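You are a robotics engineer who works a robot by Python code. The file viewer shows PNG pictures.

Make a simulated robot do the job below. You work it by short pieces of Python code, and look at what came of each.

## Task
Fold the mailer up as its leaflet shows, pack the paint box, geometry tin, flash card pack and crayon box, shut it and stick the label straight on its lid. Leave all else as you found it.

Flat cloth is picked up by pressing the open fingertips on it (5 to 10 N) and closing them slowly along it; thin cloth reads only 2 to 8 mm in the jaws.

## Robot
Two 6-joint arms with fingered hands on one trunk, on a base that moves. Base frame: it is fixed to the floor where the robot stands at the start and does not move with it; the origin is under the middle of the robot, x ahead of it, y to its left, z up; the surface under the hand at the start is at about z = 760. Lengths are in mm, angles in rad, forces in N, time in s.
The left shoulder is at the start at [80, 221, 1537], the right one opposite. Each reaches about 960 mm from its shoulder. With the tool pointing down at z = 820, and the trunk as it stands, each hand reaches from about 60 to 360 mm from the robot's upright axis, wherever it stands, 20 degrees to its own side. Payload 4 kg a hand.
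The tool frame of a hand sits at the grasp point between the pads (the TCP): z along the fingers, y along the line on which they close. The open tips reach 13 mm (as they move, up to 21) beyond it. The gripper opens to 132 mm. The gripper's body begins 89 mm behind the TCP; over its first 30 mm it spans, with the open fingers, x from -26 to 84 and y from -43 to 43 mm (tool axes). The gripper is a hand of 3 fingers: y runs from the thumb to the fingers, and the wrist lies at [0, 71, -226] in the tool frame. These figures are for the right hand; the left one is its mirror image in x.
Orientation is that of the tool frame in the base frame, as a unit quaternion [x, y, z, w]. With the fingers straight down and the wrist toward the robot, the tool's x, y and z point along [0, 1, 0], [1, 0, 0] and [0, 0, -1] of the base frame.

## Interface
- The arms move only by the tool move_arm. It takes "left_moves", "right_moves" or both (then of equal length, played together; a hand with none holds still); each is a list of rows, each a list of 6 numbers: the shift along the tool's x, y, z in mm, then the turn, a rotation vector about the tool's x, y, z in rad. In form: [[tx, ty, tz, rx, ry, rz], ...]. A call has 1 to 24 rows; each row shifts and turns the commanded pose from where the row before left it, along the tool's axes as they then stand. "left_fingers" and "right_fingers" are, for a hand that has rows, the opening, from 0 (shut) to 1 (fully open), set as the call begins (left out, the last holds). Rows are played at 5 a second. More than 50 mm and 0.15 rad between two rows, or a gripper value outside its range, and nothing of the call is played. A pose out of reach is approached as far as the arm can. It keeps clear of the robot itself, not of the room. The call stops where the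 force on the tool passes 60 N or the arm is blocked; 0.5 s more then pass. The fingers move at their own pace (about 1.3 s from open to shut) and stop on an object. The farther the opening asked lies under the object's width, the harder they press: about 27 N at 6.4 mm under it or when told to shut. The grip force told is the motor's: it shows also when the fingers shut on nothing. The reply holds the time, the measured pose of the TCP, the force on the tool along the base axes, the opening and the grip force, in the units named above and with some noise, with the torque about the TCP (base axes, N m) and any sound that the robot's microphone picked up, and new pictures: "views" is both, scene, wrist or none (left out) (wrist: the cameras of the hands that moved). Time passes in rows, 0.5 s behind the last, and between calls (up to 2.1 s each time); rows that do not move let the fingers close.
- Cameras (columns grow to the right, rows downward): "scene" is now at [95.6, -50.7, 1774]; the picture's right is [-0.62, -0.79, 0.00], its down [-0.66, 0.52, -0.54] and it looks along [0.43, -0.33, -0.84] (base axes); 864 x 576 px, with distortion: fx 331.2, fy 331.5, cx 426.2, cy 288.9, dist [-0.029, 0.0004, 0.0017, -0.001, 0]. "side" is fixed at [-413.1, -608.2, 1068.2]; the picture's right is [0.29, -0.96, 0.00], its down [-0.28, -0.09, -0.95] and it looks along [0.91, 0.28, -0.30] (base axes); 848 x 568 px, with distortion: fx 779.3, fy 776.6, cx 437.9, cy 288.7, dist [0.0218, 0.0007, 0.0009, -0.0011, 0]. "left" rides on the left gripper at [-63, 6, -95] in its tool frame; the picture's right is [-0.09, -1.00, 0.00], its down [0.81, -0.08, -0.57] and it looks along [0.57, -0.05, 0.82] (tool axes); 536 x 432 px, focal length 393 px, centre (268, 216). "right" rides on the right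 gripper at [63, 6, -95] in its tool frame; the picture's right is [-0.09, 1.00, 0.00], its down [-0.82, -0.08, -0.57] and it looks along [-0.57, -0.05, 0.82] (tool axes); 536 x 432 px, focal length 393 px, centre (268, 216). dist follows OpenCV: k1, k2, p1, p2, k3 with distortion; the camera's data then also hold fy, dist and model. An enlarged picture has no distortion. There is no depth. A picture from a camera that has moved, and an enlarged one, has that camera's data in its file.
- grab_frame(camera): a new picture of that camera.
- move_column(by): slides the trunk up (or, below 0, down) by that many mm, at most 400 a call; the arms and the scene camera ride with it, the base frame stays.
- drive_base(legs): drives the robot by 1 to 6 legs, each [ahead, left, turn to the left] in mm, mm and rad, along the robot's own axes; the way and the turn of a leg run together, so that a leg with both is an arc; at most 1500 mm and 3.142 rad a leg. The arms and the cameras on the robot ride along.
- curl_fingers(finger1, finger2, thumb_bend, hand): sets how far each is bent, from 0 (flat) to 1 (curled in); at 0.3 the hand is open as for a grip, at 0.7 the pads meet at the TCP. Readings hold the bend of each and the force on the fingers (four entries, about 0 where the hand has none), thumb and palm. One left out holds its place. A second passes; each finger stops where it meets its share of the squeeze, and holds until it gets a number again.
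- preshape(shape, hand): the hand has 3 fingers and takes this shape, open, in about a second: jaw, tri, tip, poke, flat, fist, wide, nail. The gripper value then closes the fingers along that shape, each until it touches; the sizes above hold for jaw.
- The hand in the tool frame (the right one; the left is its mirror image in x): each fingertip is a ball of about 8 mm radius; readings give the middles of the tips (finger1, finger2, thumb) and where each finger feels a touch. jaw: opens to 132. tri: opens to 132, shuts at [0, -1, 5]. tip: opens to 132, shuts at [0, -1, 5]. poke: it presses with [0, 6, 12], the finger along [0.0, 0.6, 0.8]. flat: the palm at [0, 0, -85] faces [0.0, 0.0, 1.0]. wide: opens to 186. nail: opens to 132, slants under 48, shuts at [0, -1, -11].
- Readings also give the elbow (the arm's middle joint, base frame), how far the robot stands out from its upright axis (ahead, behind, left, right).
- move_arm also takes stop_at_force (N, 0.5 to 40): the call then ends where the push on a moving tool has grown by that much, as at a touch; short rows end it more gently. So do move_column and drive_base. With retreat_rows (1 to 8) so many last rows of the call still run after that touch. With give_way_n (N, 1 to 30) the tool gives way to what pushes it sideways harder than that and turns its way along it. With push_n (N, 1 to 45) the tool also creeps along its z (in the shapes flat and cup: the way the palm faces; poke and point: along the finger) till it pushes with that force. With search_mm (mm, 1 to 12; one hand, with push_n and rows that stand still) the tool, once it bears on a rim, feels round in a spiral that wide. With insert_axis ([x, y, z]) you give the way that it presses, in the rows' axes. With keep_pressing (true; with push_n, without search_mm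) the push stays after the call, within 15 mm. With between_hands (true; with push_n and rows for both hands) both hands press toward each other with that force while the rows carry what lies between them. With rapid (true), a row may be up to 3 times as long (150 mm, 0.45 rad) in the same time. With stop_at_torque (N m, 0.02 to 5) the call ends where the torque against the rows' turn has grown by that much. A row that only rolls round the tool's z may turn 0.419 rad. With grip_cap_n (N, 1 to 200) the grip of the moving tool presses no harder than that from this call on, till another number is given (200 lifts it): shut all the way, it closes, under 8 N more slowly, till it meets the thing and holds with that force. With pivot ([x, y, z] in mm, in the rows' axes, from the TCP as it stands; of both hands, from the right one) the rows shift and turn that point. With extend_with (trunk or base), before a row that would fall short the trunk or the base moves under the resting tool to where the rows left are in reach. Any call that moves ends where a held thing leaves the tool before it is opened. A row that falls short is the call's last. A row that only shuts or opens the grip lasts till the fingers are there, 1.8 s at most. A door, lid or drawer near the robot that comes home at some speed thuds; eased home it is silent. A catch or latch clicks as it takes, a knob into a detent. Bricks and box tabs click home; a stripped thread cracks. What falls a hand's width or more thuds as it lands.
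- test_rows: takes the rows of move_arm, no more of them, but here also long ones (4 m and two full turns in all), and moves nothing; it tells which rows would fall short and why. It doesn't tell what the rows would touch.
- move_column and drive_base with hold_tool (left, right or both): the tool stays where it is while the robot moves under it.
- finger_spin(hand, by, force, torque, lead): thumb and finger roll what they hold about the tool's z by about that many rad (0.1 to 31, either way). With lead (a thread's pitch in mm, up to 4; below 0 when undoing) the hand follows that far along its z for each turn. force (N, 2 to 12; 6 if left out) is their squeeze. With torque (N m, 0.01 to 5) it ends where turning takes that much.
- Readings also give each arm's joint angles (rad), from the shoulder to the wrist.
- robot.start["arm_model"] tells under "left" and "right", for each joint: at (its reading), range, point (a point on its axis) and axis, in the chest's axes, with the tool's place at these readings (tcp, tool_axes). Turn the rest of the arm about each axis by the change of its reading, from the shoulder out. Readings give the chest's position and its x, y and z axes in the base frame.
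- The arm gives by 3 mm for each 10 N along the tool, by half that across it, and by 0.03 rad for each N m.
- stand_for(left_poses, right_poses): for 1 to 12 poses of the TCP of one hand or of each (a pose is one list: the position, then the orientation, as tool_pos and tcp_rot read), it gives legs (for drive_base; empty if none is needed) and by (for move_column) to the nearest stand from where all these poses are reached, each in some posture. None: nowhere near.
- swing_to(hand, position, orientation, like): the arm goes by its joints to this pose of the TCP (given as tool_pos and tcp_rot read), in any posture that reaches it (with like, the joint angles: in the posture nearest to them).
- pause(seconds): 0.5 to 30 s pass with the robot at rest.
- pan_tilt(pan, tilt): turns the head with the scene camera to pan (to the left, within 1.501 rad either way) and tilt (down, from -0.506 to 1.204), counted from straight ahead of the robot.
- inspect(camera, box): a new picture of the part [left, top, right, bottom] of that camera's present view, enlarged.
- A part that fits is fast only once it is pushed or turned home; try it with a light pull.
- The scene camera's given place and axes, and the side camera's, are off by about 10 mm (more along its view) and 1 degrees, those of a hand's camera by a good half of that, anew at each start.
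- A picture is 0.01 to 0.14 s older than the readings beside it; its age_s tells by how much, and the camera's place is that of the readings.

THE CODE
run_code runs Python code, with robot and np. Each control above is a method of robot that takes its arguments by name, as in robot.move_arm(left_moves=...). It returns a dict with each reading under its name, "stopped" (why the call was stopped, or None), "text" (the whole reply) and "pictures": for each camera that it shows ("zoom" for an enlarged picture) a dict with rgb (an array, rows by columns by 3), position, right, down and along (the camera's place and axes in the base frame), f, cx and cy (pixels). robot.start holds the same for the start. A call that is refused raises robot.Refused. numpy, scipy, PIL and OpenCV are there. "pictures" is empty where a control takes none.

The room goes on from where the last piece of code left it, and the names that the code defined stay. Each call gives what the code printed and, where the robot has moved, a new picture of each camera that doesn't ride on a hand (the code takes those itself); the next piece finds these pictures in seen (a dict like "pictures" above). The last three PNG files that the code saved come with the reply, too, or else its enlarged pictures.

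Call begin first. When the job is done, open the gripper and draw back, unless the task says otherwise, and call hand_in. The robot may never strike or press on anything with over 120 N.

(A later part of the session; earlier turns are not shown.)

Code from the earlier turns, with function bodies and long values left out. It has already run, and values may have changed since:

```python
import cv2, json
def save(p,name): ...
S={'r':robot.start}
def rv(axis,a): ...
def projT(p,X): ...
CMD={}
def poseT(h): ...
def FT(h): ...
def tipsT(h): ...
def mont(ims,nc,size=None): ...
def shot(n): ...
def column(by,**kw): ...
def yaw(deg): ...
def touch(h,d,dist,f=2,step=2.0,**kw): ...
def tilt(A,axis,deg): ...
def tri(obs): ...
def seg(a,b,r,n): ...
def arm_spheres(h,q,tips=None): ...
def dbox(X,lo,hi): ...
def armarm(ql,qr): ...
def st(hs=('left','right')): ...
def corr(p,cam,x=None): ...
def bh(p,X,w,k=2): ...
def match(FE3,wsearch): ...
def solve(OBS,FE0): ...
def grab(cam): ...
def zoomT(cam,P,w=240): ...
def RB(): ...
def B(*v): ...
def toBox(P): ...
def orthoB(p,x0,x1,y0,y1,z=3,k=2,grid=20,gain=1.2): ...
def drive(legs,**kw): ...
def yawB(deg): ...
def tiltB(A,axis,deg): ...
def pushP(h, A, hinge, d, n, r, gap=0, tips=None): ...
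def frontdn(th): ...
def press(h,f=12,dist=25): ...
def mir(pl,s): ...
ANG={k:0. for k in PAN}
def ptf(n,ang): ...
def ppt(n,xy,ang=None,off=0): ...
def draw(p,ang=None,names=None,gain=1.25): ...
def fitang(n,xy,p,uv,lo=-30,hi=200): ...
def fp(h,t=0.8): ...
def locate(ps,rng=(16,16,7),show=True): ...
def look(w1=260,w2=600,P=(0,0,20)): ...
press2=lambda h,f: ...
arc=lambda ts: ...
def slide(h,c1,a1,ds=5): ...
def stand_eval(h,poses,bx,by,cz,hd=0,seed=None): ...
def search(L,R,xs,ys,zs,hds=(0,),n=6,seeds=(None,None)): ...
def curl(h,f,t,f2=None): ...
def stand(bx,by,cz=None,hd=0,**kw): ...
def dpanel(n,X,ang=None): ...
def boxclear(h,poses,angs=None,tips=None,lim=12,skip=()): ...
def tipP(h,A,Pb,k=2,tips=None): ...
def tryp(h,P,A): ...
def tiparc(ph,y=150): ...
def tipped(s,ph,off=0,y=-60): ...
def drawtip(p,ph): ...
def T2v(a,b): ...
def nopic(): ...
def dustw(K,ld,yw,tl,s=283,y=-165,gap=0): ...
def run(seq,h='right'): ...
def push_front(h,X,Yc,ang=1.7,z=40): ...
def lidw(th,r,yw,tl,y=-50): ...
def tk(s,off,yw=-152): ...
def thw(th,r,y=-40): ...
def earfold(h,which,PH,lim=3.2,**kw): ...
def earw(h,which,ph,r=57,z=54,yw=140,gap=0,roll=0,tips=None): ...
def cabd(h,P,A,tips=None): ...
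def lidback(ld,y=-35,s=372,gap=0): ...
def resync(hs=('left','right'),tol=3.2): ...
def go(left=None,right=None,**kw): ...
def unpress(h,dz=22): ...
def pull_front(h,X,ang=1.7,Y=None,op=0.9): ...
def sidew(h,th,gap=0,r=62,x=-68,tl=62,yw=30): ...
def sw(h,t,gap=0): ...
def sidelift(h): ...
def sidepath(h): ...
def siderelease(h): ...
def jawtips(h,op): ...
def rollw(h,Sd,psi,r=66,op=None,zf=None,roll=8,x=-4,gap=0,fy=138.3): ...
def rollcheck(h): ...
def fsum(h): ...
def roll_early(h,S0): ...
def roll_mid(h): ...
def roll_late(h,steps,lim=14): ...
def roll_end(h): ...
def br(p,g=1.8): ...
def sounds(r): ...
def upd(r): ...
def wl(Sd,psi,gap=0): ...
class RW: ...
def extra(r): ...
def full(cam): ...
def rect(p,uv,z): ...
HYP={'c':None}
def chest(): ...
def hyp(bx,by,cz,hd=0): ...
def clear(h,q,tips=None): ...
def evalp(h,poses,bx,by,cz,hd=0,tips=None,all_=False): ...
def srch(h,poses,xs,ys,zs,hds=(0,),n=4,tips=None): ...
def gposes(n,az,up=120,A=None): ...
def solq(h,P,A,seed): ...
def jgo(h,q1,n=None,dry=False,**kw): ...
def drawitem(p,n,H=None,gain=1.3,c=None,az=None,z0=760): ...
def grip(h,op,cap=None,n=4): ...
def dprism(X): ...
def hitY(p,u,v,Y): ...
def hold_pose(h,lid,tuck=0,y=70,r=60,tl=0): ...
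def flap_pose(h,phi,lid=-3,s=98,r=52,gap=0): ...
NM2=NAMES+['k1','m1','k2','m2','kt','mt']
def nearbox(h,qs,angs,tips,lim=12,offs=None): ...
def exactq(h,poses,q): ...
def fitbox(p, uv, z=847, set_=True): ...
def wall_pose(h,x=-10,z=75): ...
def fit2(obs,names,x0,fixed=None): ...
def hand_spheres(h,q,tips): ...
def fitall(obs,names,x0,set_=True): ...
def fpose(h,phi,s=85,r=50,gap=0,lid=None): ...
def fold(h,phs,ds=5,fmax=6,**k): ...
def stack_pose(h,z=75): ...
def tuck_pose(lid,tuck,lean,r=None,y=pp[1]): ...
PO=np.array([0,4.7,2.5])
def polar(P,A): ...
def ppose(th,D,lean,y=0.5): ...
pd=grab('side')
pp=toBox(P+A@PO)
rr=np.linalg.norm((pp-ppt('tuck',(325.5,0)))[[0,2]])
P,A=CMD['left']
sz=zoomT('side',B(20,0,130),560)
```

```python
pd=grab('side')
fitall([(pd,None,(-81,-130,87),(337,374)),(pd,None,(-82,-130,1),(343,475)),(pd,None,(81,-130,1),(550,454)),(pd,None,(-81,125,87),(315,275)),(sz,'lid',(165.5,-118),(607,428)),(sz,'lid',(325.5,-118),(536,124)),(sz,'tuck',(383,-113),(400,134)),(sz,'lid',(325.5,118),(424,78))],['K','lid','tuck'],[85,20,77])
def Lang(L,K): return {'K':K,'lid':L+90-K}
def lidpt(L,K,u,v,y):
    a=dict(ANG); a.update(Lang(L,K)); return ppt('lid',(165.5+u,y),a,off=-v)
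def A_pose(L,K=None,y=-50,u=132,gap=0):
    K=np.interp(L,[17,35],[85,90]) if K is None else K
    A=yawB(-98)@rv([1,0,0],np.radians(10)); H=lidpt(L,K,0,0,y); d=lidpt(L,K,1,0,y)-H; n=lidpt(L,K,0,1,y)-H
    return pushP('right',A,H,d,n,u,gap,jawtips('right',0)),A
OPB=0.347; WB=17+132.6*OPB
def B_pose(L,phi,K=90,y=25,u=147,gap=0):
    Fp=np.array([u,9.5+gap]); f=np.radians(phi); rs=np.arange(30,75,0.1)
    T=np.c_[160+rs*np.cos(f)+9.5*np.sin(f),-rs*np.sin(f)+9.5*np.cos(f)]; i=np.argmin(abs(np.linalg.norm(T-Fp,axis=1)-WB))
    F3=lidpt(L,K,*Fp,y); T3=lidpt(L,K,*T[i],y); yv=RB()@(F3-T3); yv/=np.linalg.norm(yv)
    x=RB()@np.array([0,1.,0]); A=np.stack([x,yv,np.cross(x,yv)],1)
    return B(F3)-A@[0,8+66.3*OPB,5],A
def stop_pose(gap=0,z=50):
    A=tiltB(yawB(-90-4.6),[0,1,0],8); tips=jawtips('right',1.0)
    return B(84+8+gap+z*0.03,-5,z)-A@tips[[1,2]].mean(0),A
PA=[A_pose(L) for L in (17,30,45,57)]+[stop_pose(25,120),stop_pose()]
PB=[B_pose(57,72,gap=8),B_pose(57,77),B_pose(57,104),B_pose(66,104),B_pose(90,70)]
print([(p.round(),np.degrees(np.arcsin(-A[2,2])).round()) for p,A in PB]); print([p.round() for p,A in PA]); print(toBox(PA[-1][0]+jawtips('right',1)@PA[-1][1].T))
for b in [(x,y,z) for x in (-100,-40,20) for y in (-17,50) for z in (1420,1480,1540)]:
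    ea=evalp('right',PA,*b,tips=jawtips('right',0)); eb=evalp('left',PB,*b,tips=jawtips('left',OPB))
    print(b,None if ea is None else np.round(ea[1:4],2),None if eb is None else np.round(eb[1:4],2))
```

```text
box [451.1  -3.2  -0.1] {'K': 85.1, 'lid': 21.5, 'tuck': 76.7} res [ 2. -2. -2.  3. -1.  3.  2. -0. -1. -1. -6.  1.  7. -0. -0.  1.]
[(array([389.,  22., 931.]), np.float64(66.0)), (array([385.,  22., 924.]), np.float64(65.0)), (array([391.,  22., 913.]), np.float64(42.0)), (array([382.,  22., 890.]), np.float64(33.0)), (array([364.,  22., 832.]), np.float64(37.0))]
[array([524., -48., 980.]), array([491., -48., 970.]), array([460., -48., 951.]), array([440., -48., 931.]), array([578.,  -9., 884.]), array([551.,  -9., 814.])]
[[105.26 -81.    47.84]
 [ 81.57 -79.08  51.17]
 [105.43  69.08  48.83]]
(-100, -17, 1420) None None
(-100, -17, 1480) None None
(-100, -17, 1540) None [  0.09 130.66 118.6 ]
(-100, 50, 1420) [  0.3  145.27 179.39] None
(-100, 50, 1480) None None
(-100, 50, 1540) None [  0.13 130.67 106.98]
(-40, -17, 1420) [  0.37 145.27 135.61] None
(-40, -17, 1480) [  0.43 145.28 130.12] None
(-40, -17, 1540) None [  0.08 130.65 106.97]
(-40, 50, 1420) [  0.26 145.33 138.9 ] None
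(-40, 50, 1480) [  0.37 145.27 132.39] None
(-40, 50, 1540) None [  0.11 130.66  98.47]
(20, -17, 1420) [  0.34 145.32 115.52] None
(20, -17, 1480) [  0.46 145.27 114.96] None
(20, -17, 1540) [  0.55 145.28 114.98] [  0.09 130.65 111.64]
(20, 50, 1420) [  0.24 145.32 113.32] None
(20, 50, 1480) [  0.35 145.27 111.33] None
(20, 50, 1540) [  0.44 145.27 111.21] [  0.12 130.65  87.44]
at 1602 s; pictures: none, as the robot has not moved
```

```python
def stop_pose(gap=0,z=50):
    A=tiltB(yawB(-90+4.6),[0,1,0],8); tips=jawtips('right',1.0)
    return B(84+8+gap+z*0.03,-5,z)-A@tips[[1,2]].mean(0),A
PA=[A_pose(L) for L in (17,30,45,57)]+[stop_pose(25,120),stop_pose()]; print(toBox(PA[-1][0]+jawtips('right',1)@PA[-1][1].T))
for b in [(x,y,z) for x in (20,50,80) for y in (-17,20) for z in (1555,1579)]:
    ea=evalp('right',PA,*b,tips=jawtips('right',0)); eb=evalp('left',PB,*b,tips=jawtips('left',OPB))
    print(b,None if ea is None else np.round(ea[1:4],2),None if eb is None else np.round(eb[1:4],2))
b=(50,0,1579); ea=evalp('right',PA,*b); eb=evalp('left',PB,*b); print(np.array(eb[4]))
hyp(*b); qa=exactq('right',PA,ea[4][0]); qb=exactq('left',PB,eb[4][0])
def aa2(ql,qr,tl,tr):
    a=hand_spheres('left',ql,tl); b=hand_spheres('right',qr,tr); d=np.linalg.norm(a[:,None,:3]-b[None,:,:3],axis=2)-a[:,None,3]-b[None,:,3]; i,j=np.unravel_index(d.argmin(),d.shape); return round(d.min()),NM2[i],NM2[j]
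print([aa2(qb[i],qa[3],jawtips('left',OPB),jawtips('right',0)) for i in (0,1)],[aa2(q,qa[-1],jawtips('left',OPB),jawtips('right',1)) for q in qb])
print(nearbox('right',qa[:4],[Lang(L,np.interp(L,[17,35],[85,90])) for L in (17,30,45,57)],jawtips('right',0),8))
print(nearbox('right',qa[-1:],[Lang(57,88)],jawtips('right',1),15))
for q,(L,f) in zip(qb[1:4],((57,77),(57,104),(66,104))): print(L,f,nearbox('left',[q],[dict(Lang(L,90),tuck=f)],jawtips('left',OPB),10))
HYP['c']=None
```

```text
[[117.14 -78.12  46.17]
 [ 93.45 -80.04  49.5 ]
 [ 93.55  70.04  50.5 ]]
(20, -17, 1555) None [  0.13 130.65 111.34]
(20, -17, 1579) None [  0.2  130.66 110.56]
(20, 20, 1555) [  0.22 145.15 113.29] [  0.15 130.65  98.33]
(20, 20, 1579) None [  0.22 130.66  95.42]
(50, -17, 1555) [  0.55 145.14 115.86] [  0.15 130.65 110.56]
(50, -17, 1579) None [  0.22 130.66 110.55]
(50, 20, 1555) [  0.54 145.13 113.56] [  0.16 130.65 102.77]
(50, 20, 1579) [  0.33 145.14 113.43] [  0.23 130.66  98.51]
(80, -17, 1555) [  0.62 145.13 115.79] [  0.18 130.65 108.47]
(80, -17, 1579) [  0.56 145.14 115.71] [  0.24 130.65 108.5 ]
(80, 20, 1555) [  0.55 145.13 113.51] [  0.18 130.65 101.54]
(80, 20, 1579) [  0.59 145.13 113.47] [  0.25 130.66 101.54]
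[[-0.72 -0.2   0.    1.77  0.19 -1.78  0.74]
 [-0.74 -0.22  0.    1.76  0.17 -1.73  0.75]
 [-0.97 -0.34  0.    1.73 -0.12 -1.32  1.  ]
 [-1.12 -0.34  0.    1.6  -0.3  -1.14  1.23]
 [-1.14 -0.29  0.    1.4  -0.24 -1.03  1.25]]
Traceback (most recent call last):
  File "code177", line 9, in <module>
    hyp(*b); qa=exactq('right',PA,ea[4][0]); qb=exactq('left',PB,eb[4][0])
                                  ~~^^^
TypeError: 'NoneType' object is not subscriptable
at 1602 s; pictures: none, as the robot has not moved
```

```python
HYP['c']=None
b=(75,0,1575); ea=evalp('right',PA,*b); eb=evalp('left',PB,*b); print(np.array(ea[4]))
hyp(*b)
try:
    qa=exactq('right',PA,ea[4][0]); qb=exactq('left',PB,eb[4][0])
    def aa2(ql,qr,tl,tr):
        a=hand_spheres('left',ql,tl); b=hand_spheres('right',qr,tr); d=np.linalg.norm(a[:,None,:3]-b[None,:,:3],axis=2)-a[:,None,3]-b[None,:,3]; i,j=np.unravel_index(d.argmin(),d.shape); return round(d.min()),NM2[i],NM2[j]
    print([aa2(qb[i],qa[3],jawtips('left',OPB),jawtips('right',0)) for i in (0,1)],[aa2(q,qa[-1],jawtips('left',OPB),jawtips('right',1)) for q in qb])
    print(nearbox('right',qa[:4],[Lang(L,np.interp(L,[17,35],[85,90])) for L in (17,30,45,57)],jawtips('right',0),8))
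    print(nearbox('right',qa[-1:],[Lang(57,88)],jawtips('right',1),15))
    for q,(L,f) in zip(qb[1:4],((57,77),(57,104),(66,104))): print(L,f,nearbox('left',[q],[dict(Lang(L,90),tuck=f)],jawtips('left',OPB),10))
finally: HYP['c']=None
```

```text
[[-0.18 -0.07  0.    1.72  0.84 -1.38  1.84]
 [-0.2  -0.16  0.    1.78  0.84 -1.35  1.84]
 [-0.22 -0.23  0.    1.79  0.84 -1.29  1.8 ]
 [-0.23 -0.27  0.    1.77  0.86 -1.24  1.76]
 [-0.3   0.33  0.    0.97  0.75 -1.33  1.65]
 [-0.32  0.39  0.    0.65  0.82 -1.13  1.46]]
[(11, 'k1', 'kt'), (15, 'k1', 'kt')] [(53, 'wrist', 'elb'), (55, 'wrist', 'elb'), (96, 'f1', 'plate'), (112, 'f1', 'plate'), (145, 'f2', 'th')]
{'f2:lid': (-2, 2), 'm2:lid': (-1, 0), 'f2:tuck': (5, 0), 'm2:tuck': (5, 0)}
{'f2:K': (-2, 0), 'th:K': (-2, 0), 'k2:K': (10, 0), 'm2:K': (0, 0), 'kt:K': (10, 0), 'mt:K': (0, 0), 'f2:lid': (4, 0), 'th:lid': (5, 0), 'k2:lid': (10, 0), 'm2:lid': (7, 0), 'kt:lid': (10, 0), 'mt:lid': (7, 0)}
57 77 {'f1:lid': (-2, 0), 'f2:lid': (-2, 0), 'f1:tuck': (5, 0), 'f2:tuck': (5, 0), 'th:tuck': (-1, 0)}
57 104 {'f1:lid': (-2, 0), 'f2:lid': (-2, 0), 'f1:tuck': (5, 0), 'f2:tuck': (5, 0), 'th:tuck': (-1, 0)}
66 104 {'th:F': (6, 0), 'f1:lid': (-2, 0), 'f2:lid': (-2, 0), 'f1:tuck': (5, 0), 'f2:tuck': (5, 0), 'th:tuck': (-1, 0)}
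at 1602 s; pictures: none, as the robot has not moved
```

```python
Pb,Ab=B_pose(57,72,gap=8,y=30)
go(left=[([335,45,1000],tiltB(yawB(0),[0,1,0],-40))],left_fingers=OPB,ds=22)
stand(75,0,None,hold_tool='left'); st(); upd(robot.pan_tilt(pan=0.0,tilt=1.1))
Pa,Aa=A_pose(17,y=-62)
W=[([470,-200,1040],Aa),([560,-150,1045],Aa),Pa+[28,0,50],Pa+[16,0,4]]
go(right=W,dry=True)
qs=exactq('right',[(p if not isinstance(p,tuple) else p[0],Aa) for p in W],np.array(S['r']['right_joint angles'])); print(nearbox('right',qs,[{}]*4,jawtips('right',0),20))
```

```text
t=1606 | l P=[334.5, 46.3, 999.8] d=[-0.5, 1.3, -0.2] F=[0.4, 0.5, 0.3] op=45.9 ff=[0.0, 0.0, 0.0] m=0.27
base [79.8 -0.9] 0.004
t=1612 | l P=[333.4, 46.1, 1000.3] d=[0.0, 0.0, 0.0] F=[-0.1, 1.1, 0.1] op=45.9 ff=[0.0, 0.0, 0.0] m=0.36 | r P=[423.6, -198.0, 1029.3] d=[0.0, 0.0, 0.0] F=[-0.6, -0.7, 0.7] op=0.0 ff=[0.0, 0.0, 0.0] m=0.35
right min margin 0.17 at row 3/13 [ 0.29 -0.17  0.    2.    0.91 -1.84  1.68] end [-0.13 -0.02  0.    1.68  0.84 -1.42  1.82]
right clearance {'leaf': 370, 'cab': 35, 'wall': 312, 'table': 301}
arm-arm 125
every row is in reach
{'f2:lid': (13, 3), 'm2:lid': (15, 3), 'f2:tuck': (19, 3), 'm2:tuck': (18, 3)}
at 1615 s; pictures: scene, side
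```

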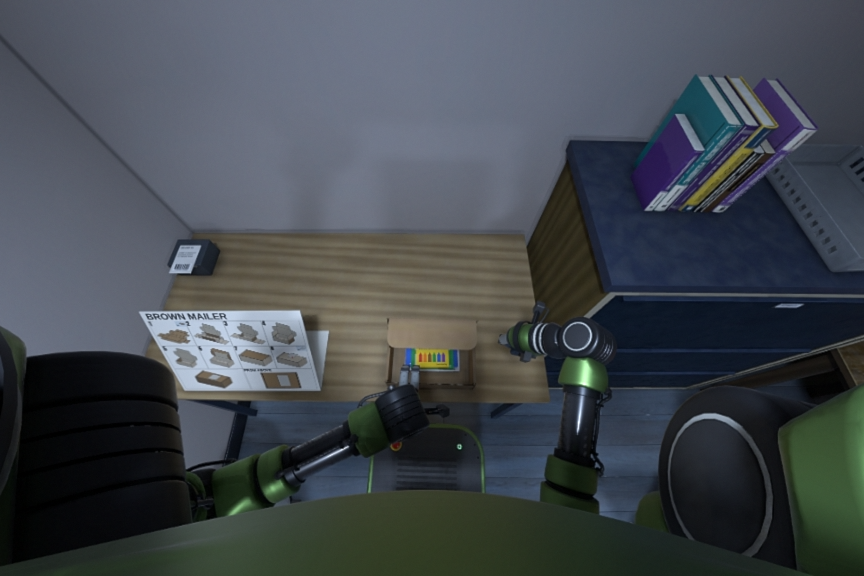

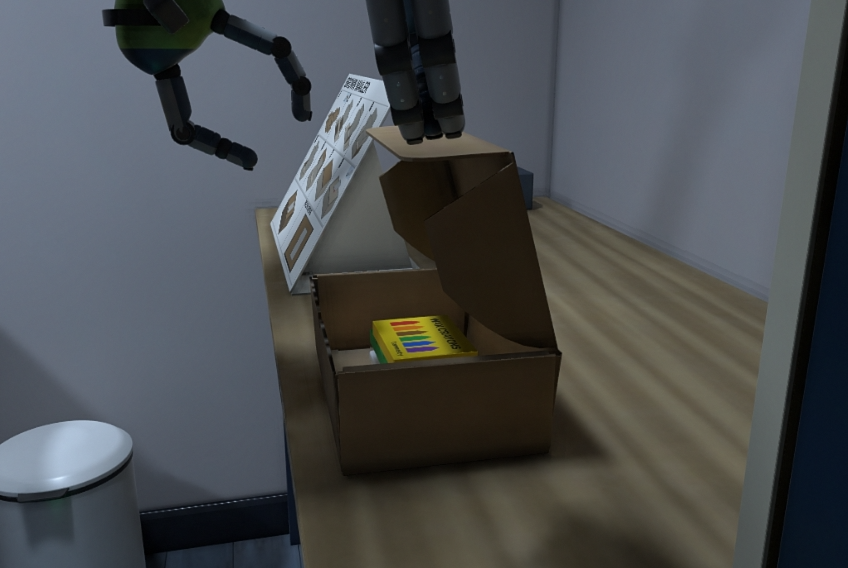

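```python
go(right=W,ds=22)
for L in (20,28,36,44,51,57):
    go(right=[A_pose(L,y=-62)],ds=5,quiet=True); print(L,FT('right'))
    if np.linalg.norm(FT('right'))>5: break
sz=zoomT('side',B(0,0,110),520); save(draw(sz,Lang(57,90),['lid','tuck','SR','F','K']),'a.png'); save(br(sz,1.4),'b.png')
```

```text
t=1621 | r P=[540.7, -59.7, 983.4] d=[0.6, 0.5, -0.1] F=[-0.0, -0.2, 0.7] op=0.0 ff=[0.0, 0.1, 0.0] m=0.59
20 [-0.47  0.6   0.  ]
28 [0.68 0.19 0.4 ]
36 [ 0.64  0.33 -0.4 ]
44 [1.71 0.19 0.1 ]
51 [ 2.26 -0.46  0.7 ]
57 [ 1.06 -1.39  1.5 ]
at 1635 s; pictures: scene, side, a.png, b.png
```

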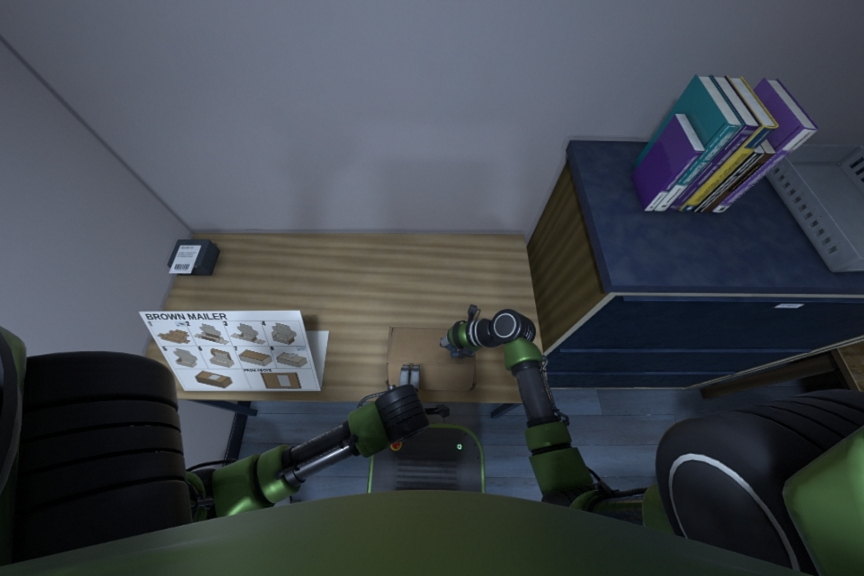

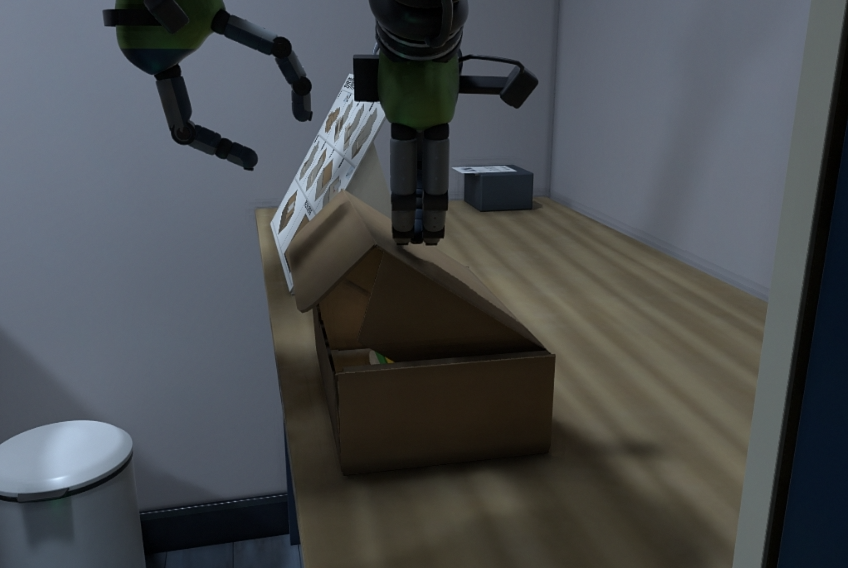

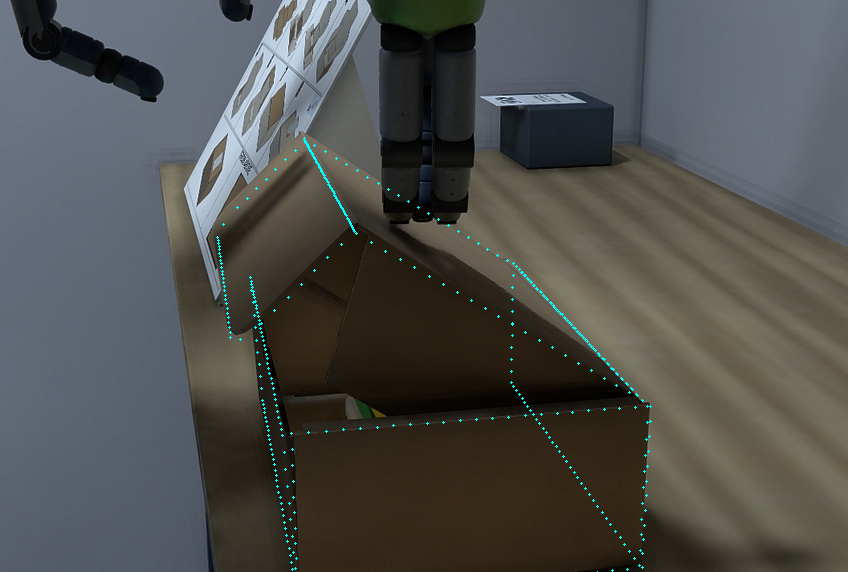

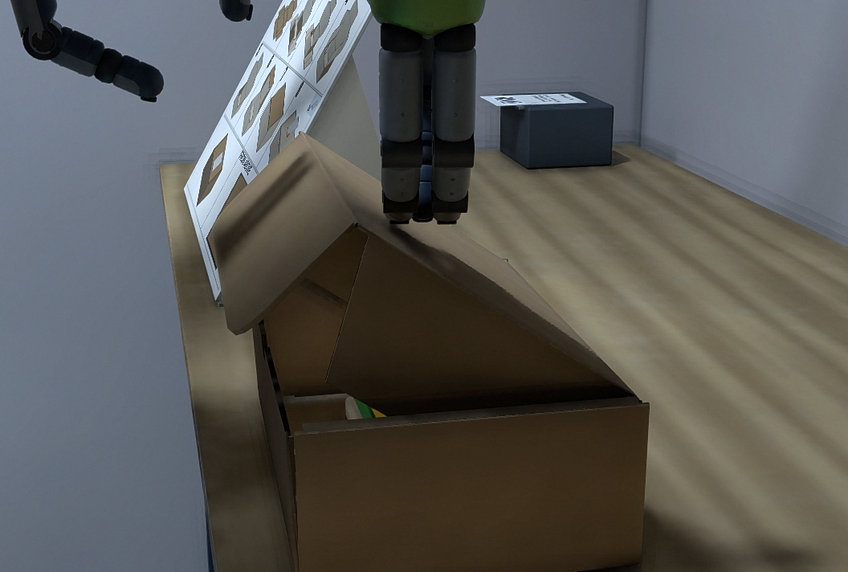

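```python
ANG.update(Lang(56,90))
Pb,Ab=B_pose(56,70,gap=6,y=32)
go(left=[(Pb-Ab[:,2]*30,Ab),(Pb,Ab)],ds=12)
go(left=[B_pose(56.5,76,y=32,u=145)],ds=3); print(S['r']['left_finger forces'])
sz=zoomT('side',B(-30,0,130),380); save(br(sz,1.5),'a.png')
```

```text
t=1640 | l P=[391.2, 28.9, 933.8] d=[1.5, -0.0, 0.6] F=[0.9, -0.4, 0.3] op=45.9 ff=[0.0, 0.0, 0.0] m=0.17
t=1642 | l P=[388.5, 28.3, 925.5] d=[1.1, -0.6, 0.2] F=[-0.7, -0.4, 1.5] op=45.9 ff=[0.2, 0.1, 0.5] m=0.22
[0.2, 0.1, 0.0, 0.1, 0.5, 0.1]
at 1643 s; pictures: scene, side, a.png
```

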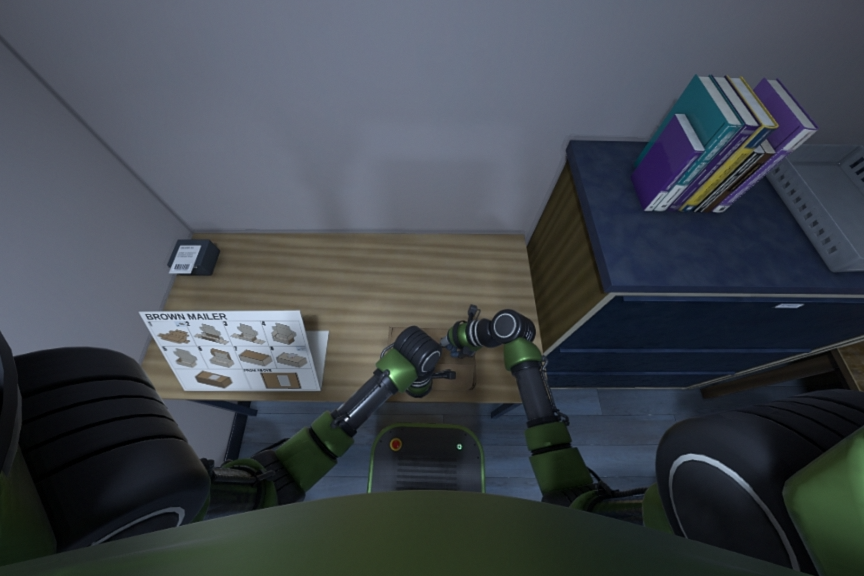

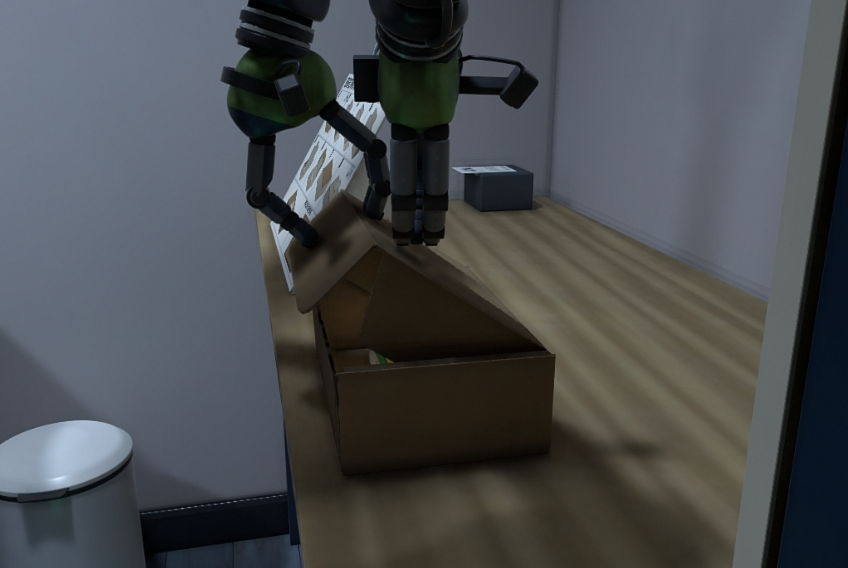

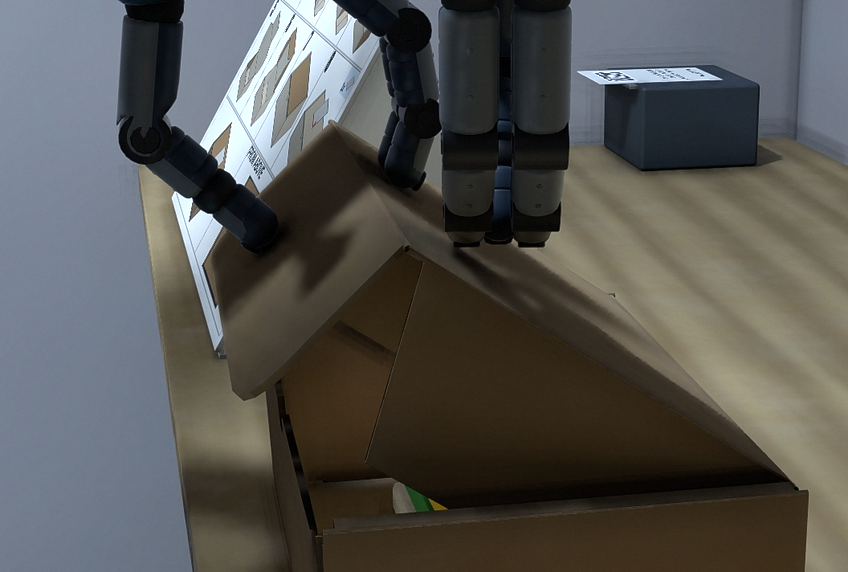

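```python
Ps,As=stop_pose(25,120)
go(right=[CMD['right'][0]+[12,-15,22],([570,-90,950],As)],ds=14); print(FT('left'),S['r']['left_finger forces'])
go(right=[([590,-20,920],As)],right_fingers=1.0,ds=14)
go(right=[stop_pose(22,110),stop_pose(12,50)],ds=12)
go(right=[stop_pose(1.5,50)],ds=2); print(S['r']['right_finger forces'],toBox(tipsT('right')))
sz=zoomT('side',B(20,0,110),520); save(draw(sz,Lang(57,90),['lid','tuck','SR','F','K']),'a.png')
```

```text
t=1649 | r P=[570.4, -90.1, 950.2] d=[0.4, -0.1, 0.2] F=[-0.3, -0.1, -1.1] op=0.0 ff=[0.0, 0.0, 0.0] m=0.38
[ 0.68 -0.84  1.  ] [0.5, 0.4, 0.0, 0.0, 0.2, 0.1]
t=1651 | r P=[589.9, -20.5, 920.2] d=[-0.1, -0.5, 0.2] F=[0.2, 0.6, -0.3] op=131.1 ff=[0.1, 0.1, 0.0] m=0.57
t=1654 | r P=[563.1, -9.3, 814.1] d=[-0.1, -0.8, 0.5] F=[-0.3, -0.4, -0.4] op=131.1 ff=[0.0, 0.0, 0.0] m=0.52
t=1656 | r P=[553.9, -9.1, 814.3] d=[1.3, -0.7, 0.7] F=[-0.3, -0.4, -0.5] op=131.1 ff=[0.0, 0.0, 0.0] m=0.61
[0.0, 0.0, 0.0, 0.0, 0.0, 0.0] [[119.91 -78.47  47.65]
 [ 95.76 -80.46  49.81]
 [ 95.91  68.95  50.96]]
at 1656 s; pictures: scene, side, a.png
```

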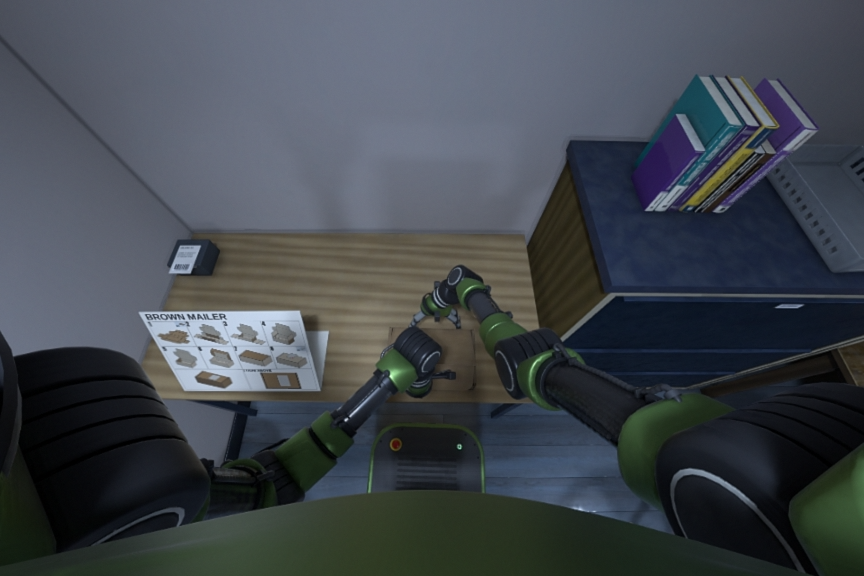

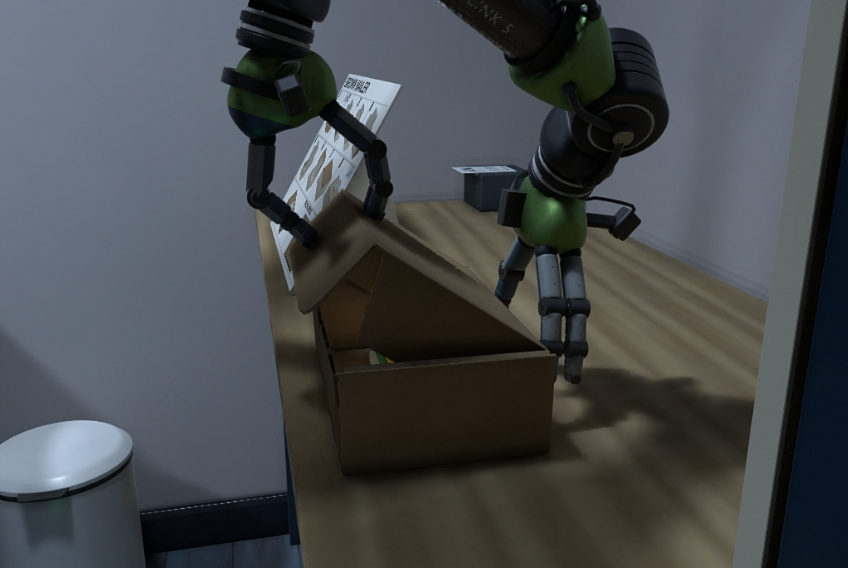

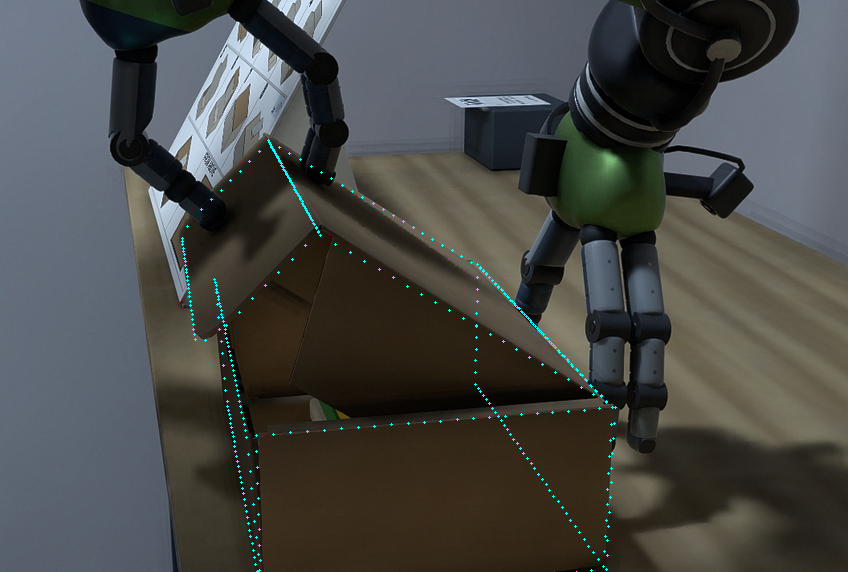

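```python
go(right=[CMD['right'][0]+[-2.5,0,0]],quiet=True)
for f in (84,91,98,105):
    go(left=[B_pose(57,f,y=32,u=145)],ds=3,da=0.04,quiet=True); print(f,FT('left'),S['r']['left_finger forces'],FT('right'))
sz=zoomT('side',B(-50,-40,110),260); save(draw(sz,dict(Lang(57,90),tuck=105),['lid','tuck','SR','F']),'a.png'); save(br(sz,1.7),'b.png')
```

```text
84 [-0.92 -0.63  1.3 ] [0.1, 0.0, 0.0, 0.0, 1.2, 0.0] [-0.05 -0.09 -0.4 ]
91 [-1.18 -0.26  0.9 ] [0.1, 0.0, 0.0, 0.0, 1.7, 0.1] [ 0.18  0.13 -0.1 ]
98 [-1.4  -0.25  2.2 ] [0.1, 0.0, 0.1, 0.0, 2.0, 0.1] [-0.74 -0.51  0.3 ]
105 [-2.29  0.82  1.3 ] [0.0, 0.1, 0.0, 0.0, 2.6, 0.0] [ 0.65 -0.48 -0.7 ]
at 1662 s; pictures: scene, side, a.png, b.png
```

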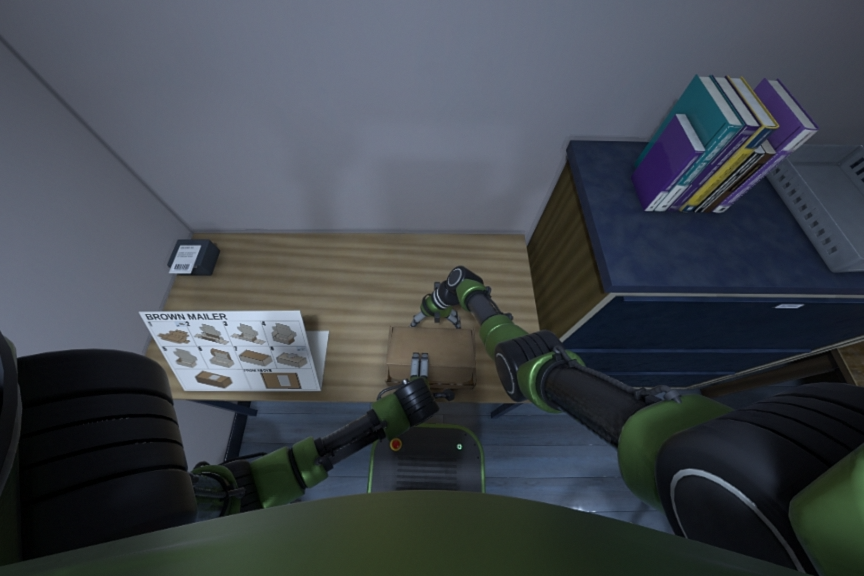

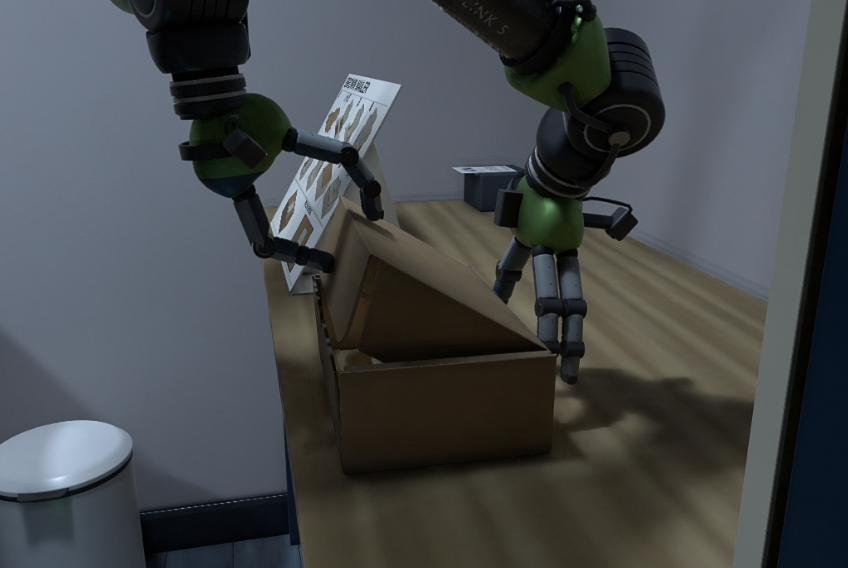

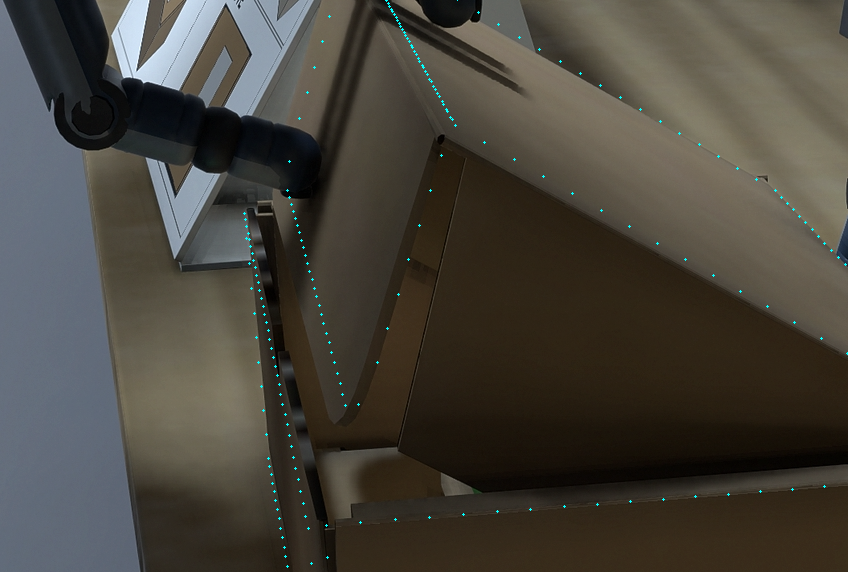

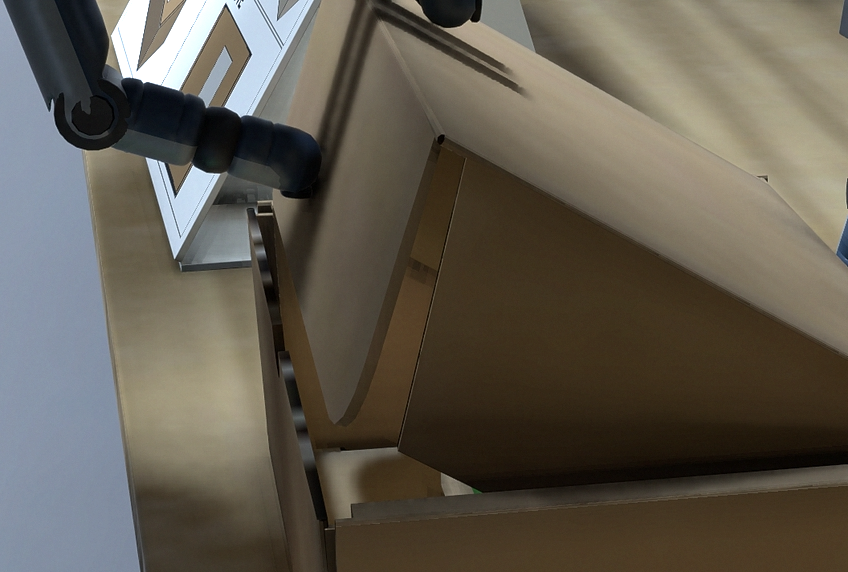

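```python
for L,f in ((60,106),(63,106),(66,105)):
    go(left=[B_pose(L,f,y=32,u=145)],ds=2.5,da=0.04,quiet=True); print(L,f,FT('left'),S['r']['left_finger forces'],FT('right'))
    if np.linalg.norm(FT('left'))>7: break
sz=zoomT('side',B(-50,-40,100),260); save(br(sz,1.7),'b.png'); save(cv2.resize(br(grab('left'),1.3),None,fx=1.5,fy=1.5),'a.png')
```

```text
60 106 [-1.1  -0.53  1.3 ] [0.1, 0.0, 0.0, 0.1, 1.9, 0.1] [0.15 1.29 0.2 ]
63 106 [-2.65 -0.24  1.2 ] [0.1, 0.2, 0.0, 0.0, 2.4, 0.0] [ 0.49 -0.16 -0.2 ]
66 105 [-1.1   1.52  1.  ] [0.3, 0.2, 0.0, 0.0, 1.6, 0.0] [ 0.74 -0.52 -1.2 ]
at 1666 s; pictures: scene, side, b.png, a.png
```

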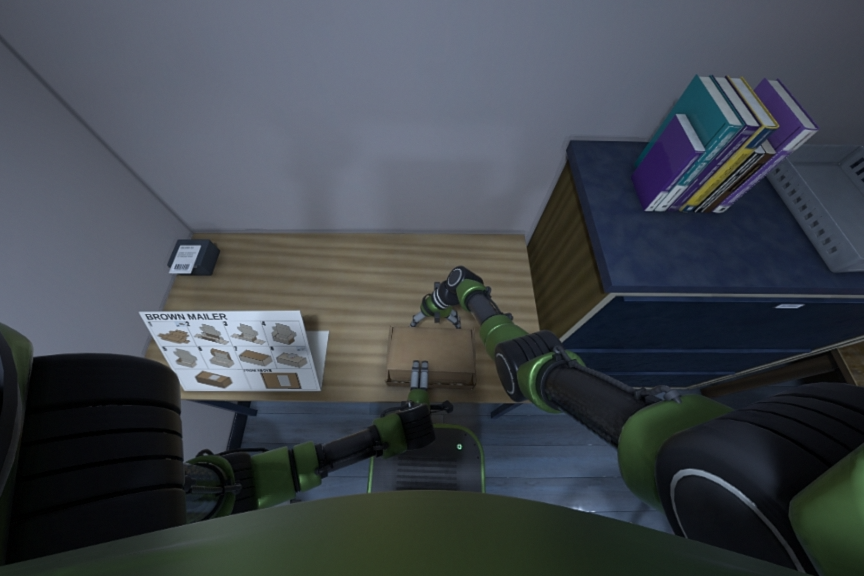

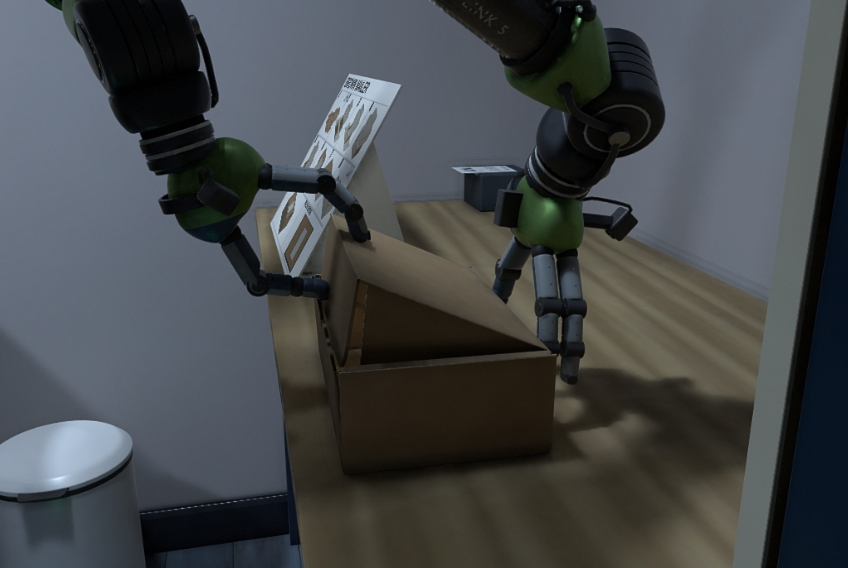

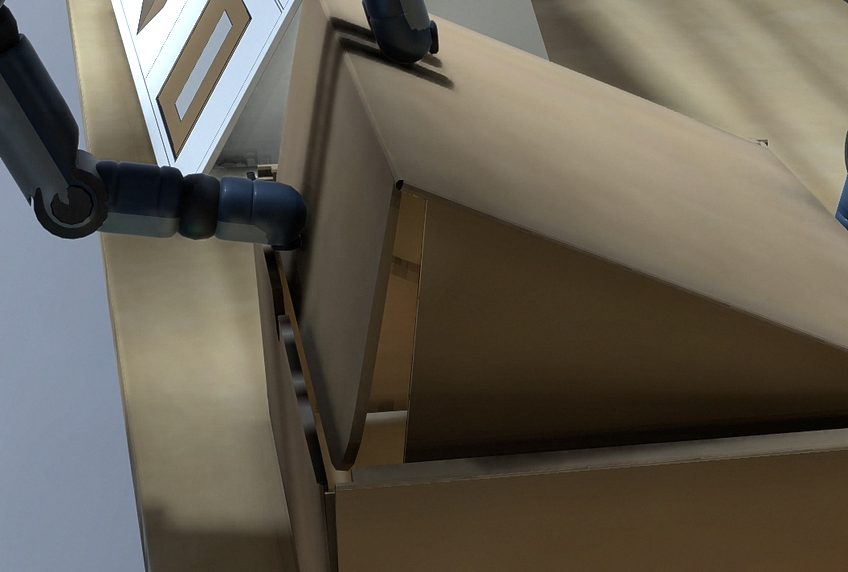

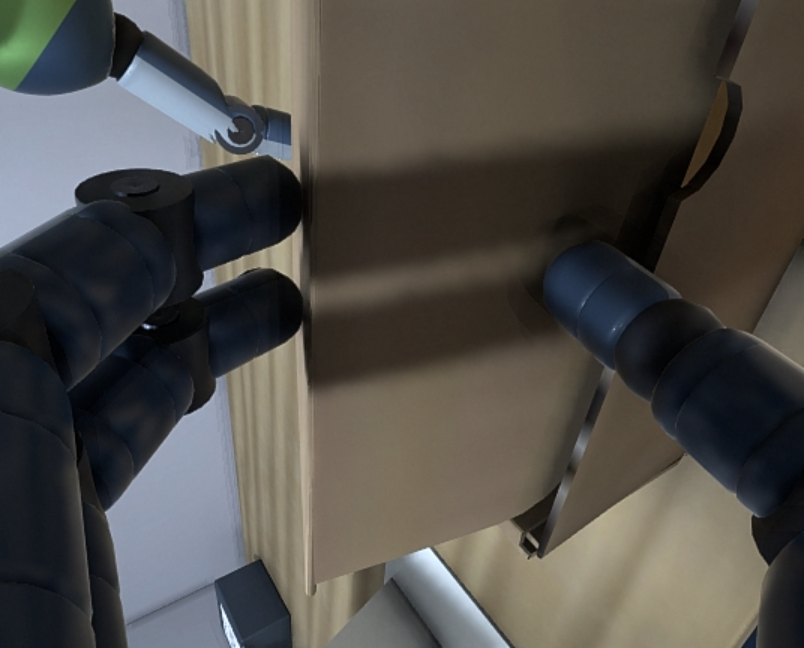

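```python
go(left=[B_pose(67.5,104,y=32,u=145)],ds=2.5,quiet=True); print(FT('left'))
go(left=[B_pose(68,92,y=32,u=145),B_pose(69,76,y=32,u=145)],ds=3,da=0.04,quiet=True); print(FT('left'),S['r']['left_finger forces'])
for L,f in ((74,68),(79,62),(84,58)):
    go(left=[B_pose(L,f,y=32,u=145)],ds=3,da=0.04,quiet=True); print(L,FT('left'),S['r']['left_finger forces'],FT('right'))
    if np.linalg.norm(FT('left'))>9: break
sz=zoomT('side',B(-20,-40,80),360); save(br(sz,1.6),'b.png')
```

```text
[-0.07 -1.56  0.5 ]
[1.15 0.62 0.9 ] [1.0, 0.9, 0.0, 0.0, 0.0, 0.0]
74 [1.26 0.21 1.1 ] [1.1, 0.8, 0.0, 0.1, 0.0, 0.1] [ 0.25 -0.37 -0.3 ]
79 [ 1.4  -0.78  1.8 ] [1.2, 0.5, 0.0, 0.0, 0.0, 0.1] [-0.27 -0.08 -0.4 ]
84 [ 0.12 -0.41  1.  ] [0.4, 1.0, 0.1, 0.1, 0.1, 0.1] [ 0.17 -0.32  0.8 ]
at 1674 s; pictures: scene, side, b.png
```

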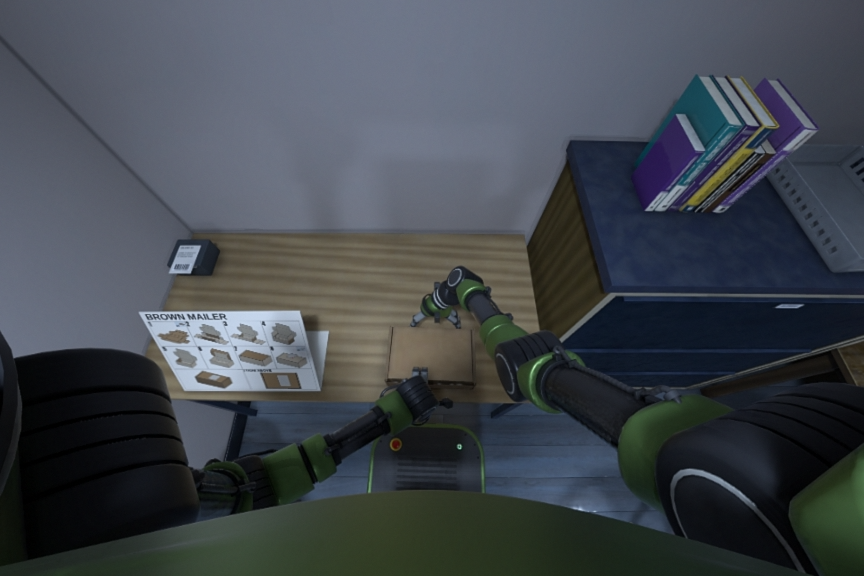

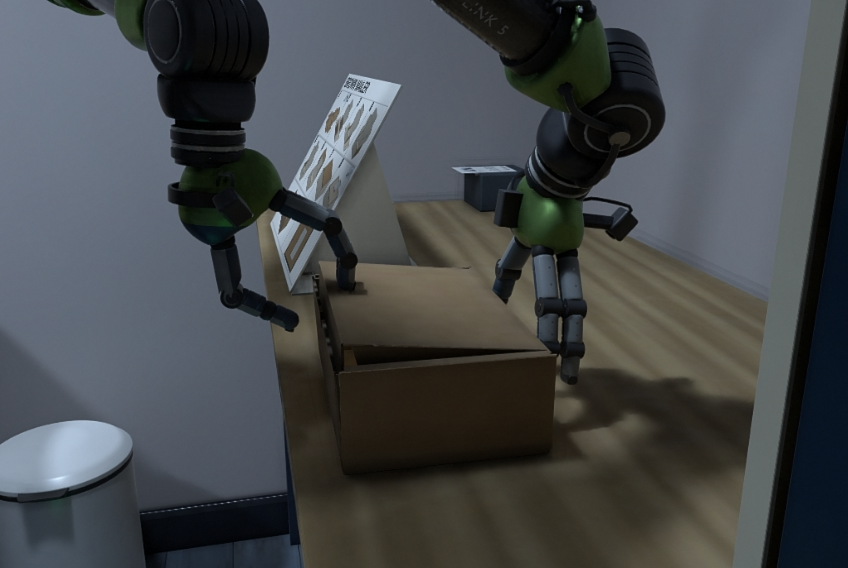

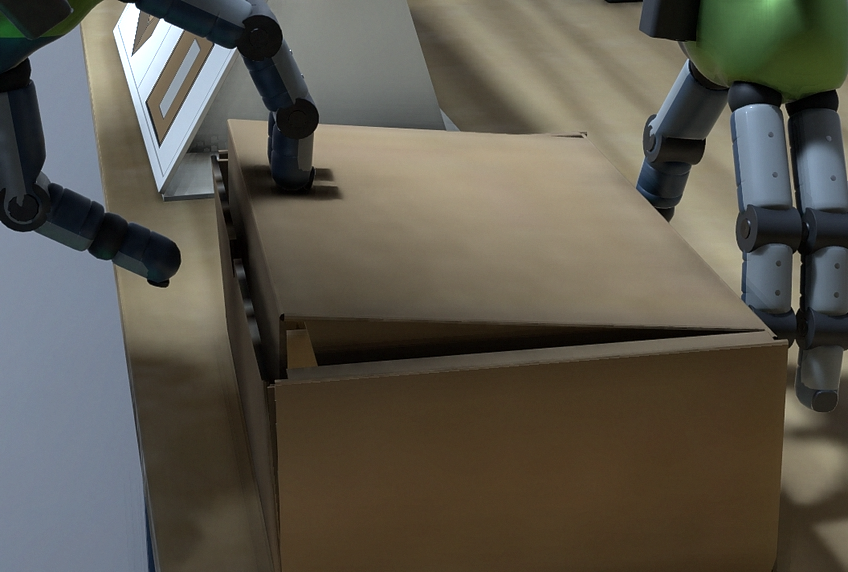

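```python
r=go(left=[CMD['left'][0]+[-1,0,-28]],ds=1.5,stop_at_force=5); print(toBox(tipsT('left')),S['r']['left_finger forces'])
upd(robot.pause(seconds=1.5)); st()
s_down=zoomT('side',B(-20,-40,80),360)
go(left=[CMD['left'][0]+[0,0,14]],ds=2); go(left=[CMD['left'][0]+[-10,0,40]],right=[CMD['right'][0]+[25,0,15]],ds=8); upd(robot.pause(seconds=2))
sz=zoomT('side',B(-20,-40,80),360); save(br(s_down,1.6),'a.png'); save(br(sz,1.6),'b.png')
```

```text
!! time_s: 1677.7 []
t=1678 | l P=[364.1, 28.2, 835.2] d=[0.0, 0.0, 0.0] F=[-0.7, 1.0, 3.9] op=45.8 ff=[0.6, 3.2, 0.1] m=0.73
[[ -58.57   19.15   88.45]
 [ -59.12   43.46   88.4 ]
 [-110.02   31.43   51.92]] [0.6, 3.2, 0.0, 0.0, 0.1, 0.0]
t=1679 | l P=[364.2, 28.3, 834.9] d=[0.1, 0.0, -0.3] F=[-0.1, -0.8, 2.9] op=47.2 ff=[0.0, 2.4, 0.1] m=0.73 | r P=[550.3, -10.1, 814.0] d=[0.1, -1.6, 0.4] F=[-0.4, -0.0, 0.1] op=129.8 ff=[0.1, 0.1, 0.2] m=0.62
t=1681 | l P=[363.4, 27.9, 849.1] d=[-0.6, -0.3, -0.1] F=[-0.2, -0.5, 0.4] op=47.3 ff=[0.0, 0.0, 0.0] m=0.69
t=1683 | l P=[354.0, 29.1, 889.2] d=[-0.0, 0.9, 0.0] F=[1.2, 0.1, 0.2] op=47.3 ff=[0.1, 0.0, 0.0] m=0.59 | r P=[575.8, -9.1, 828.4] d=[0.6, -0.7, -0.2] F=[0.0, 0.1, 0.9] op=129.8 ff=[0.0, 0.0, 0.0] m=0.57
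at 1685 s; pictures: scene, side, a.png, b.png
```

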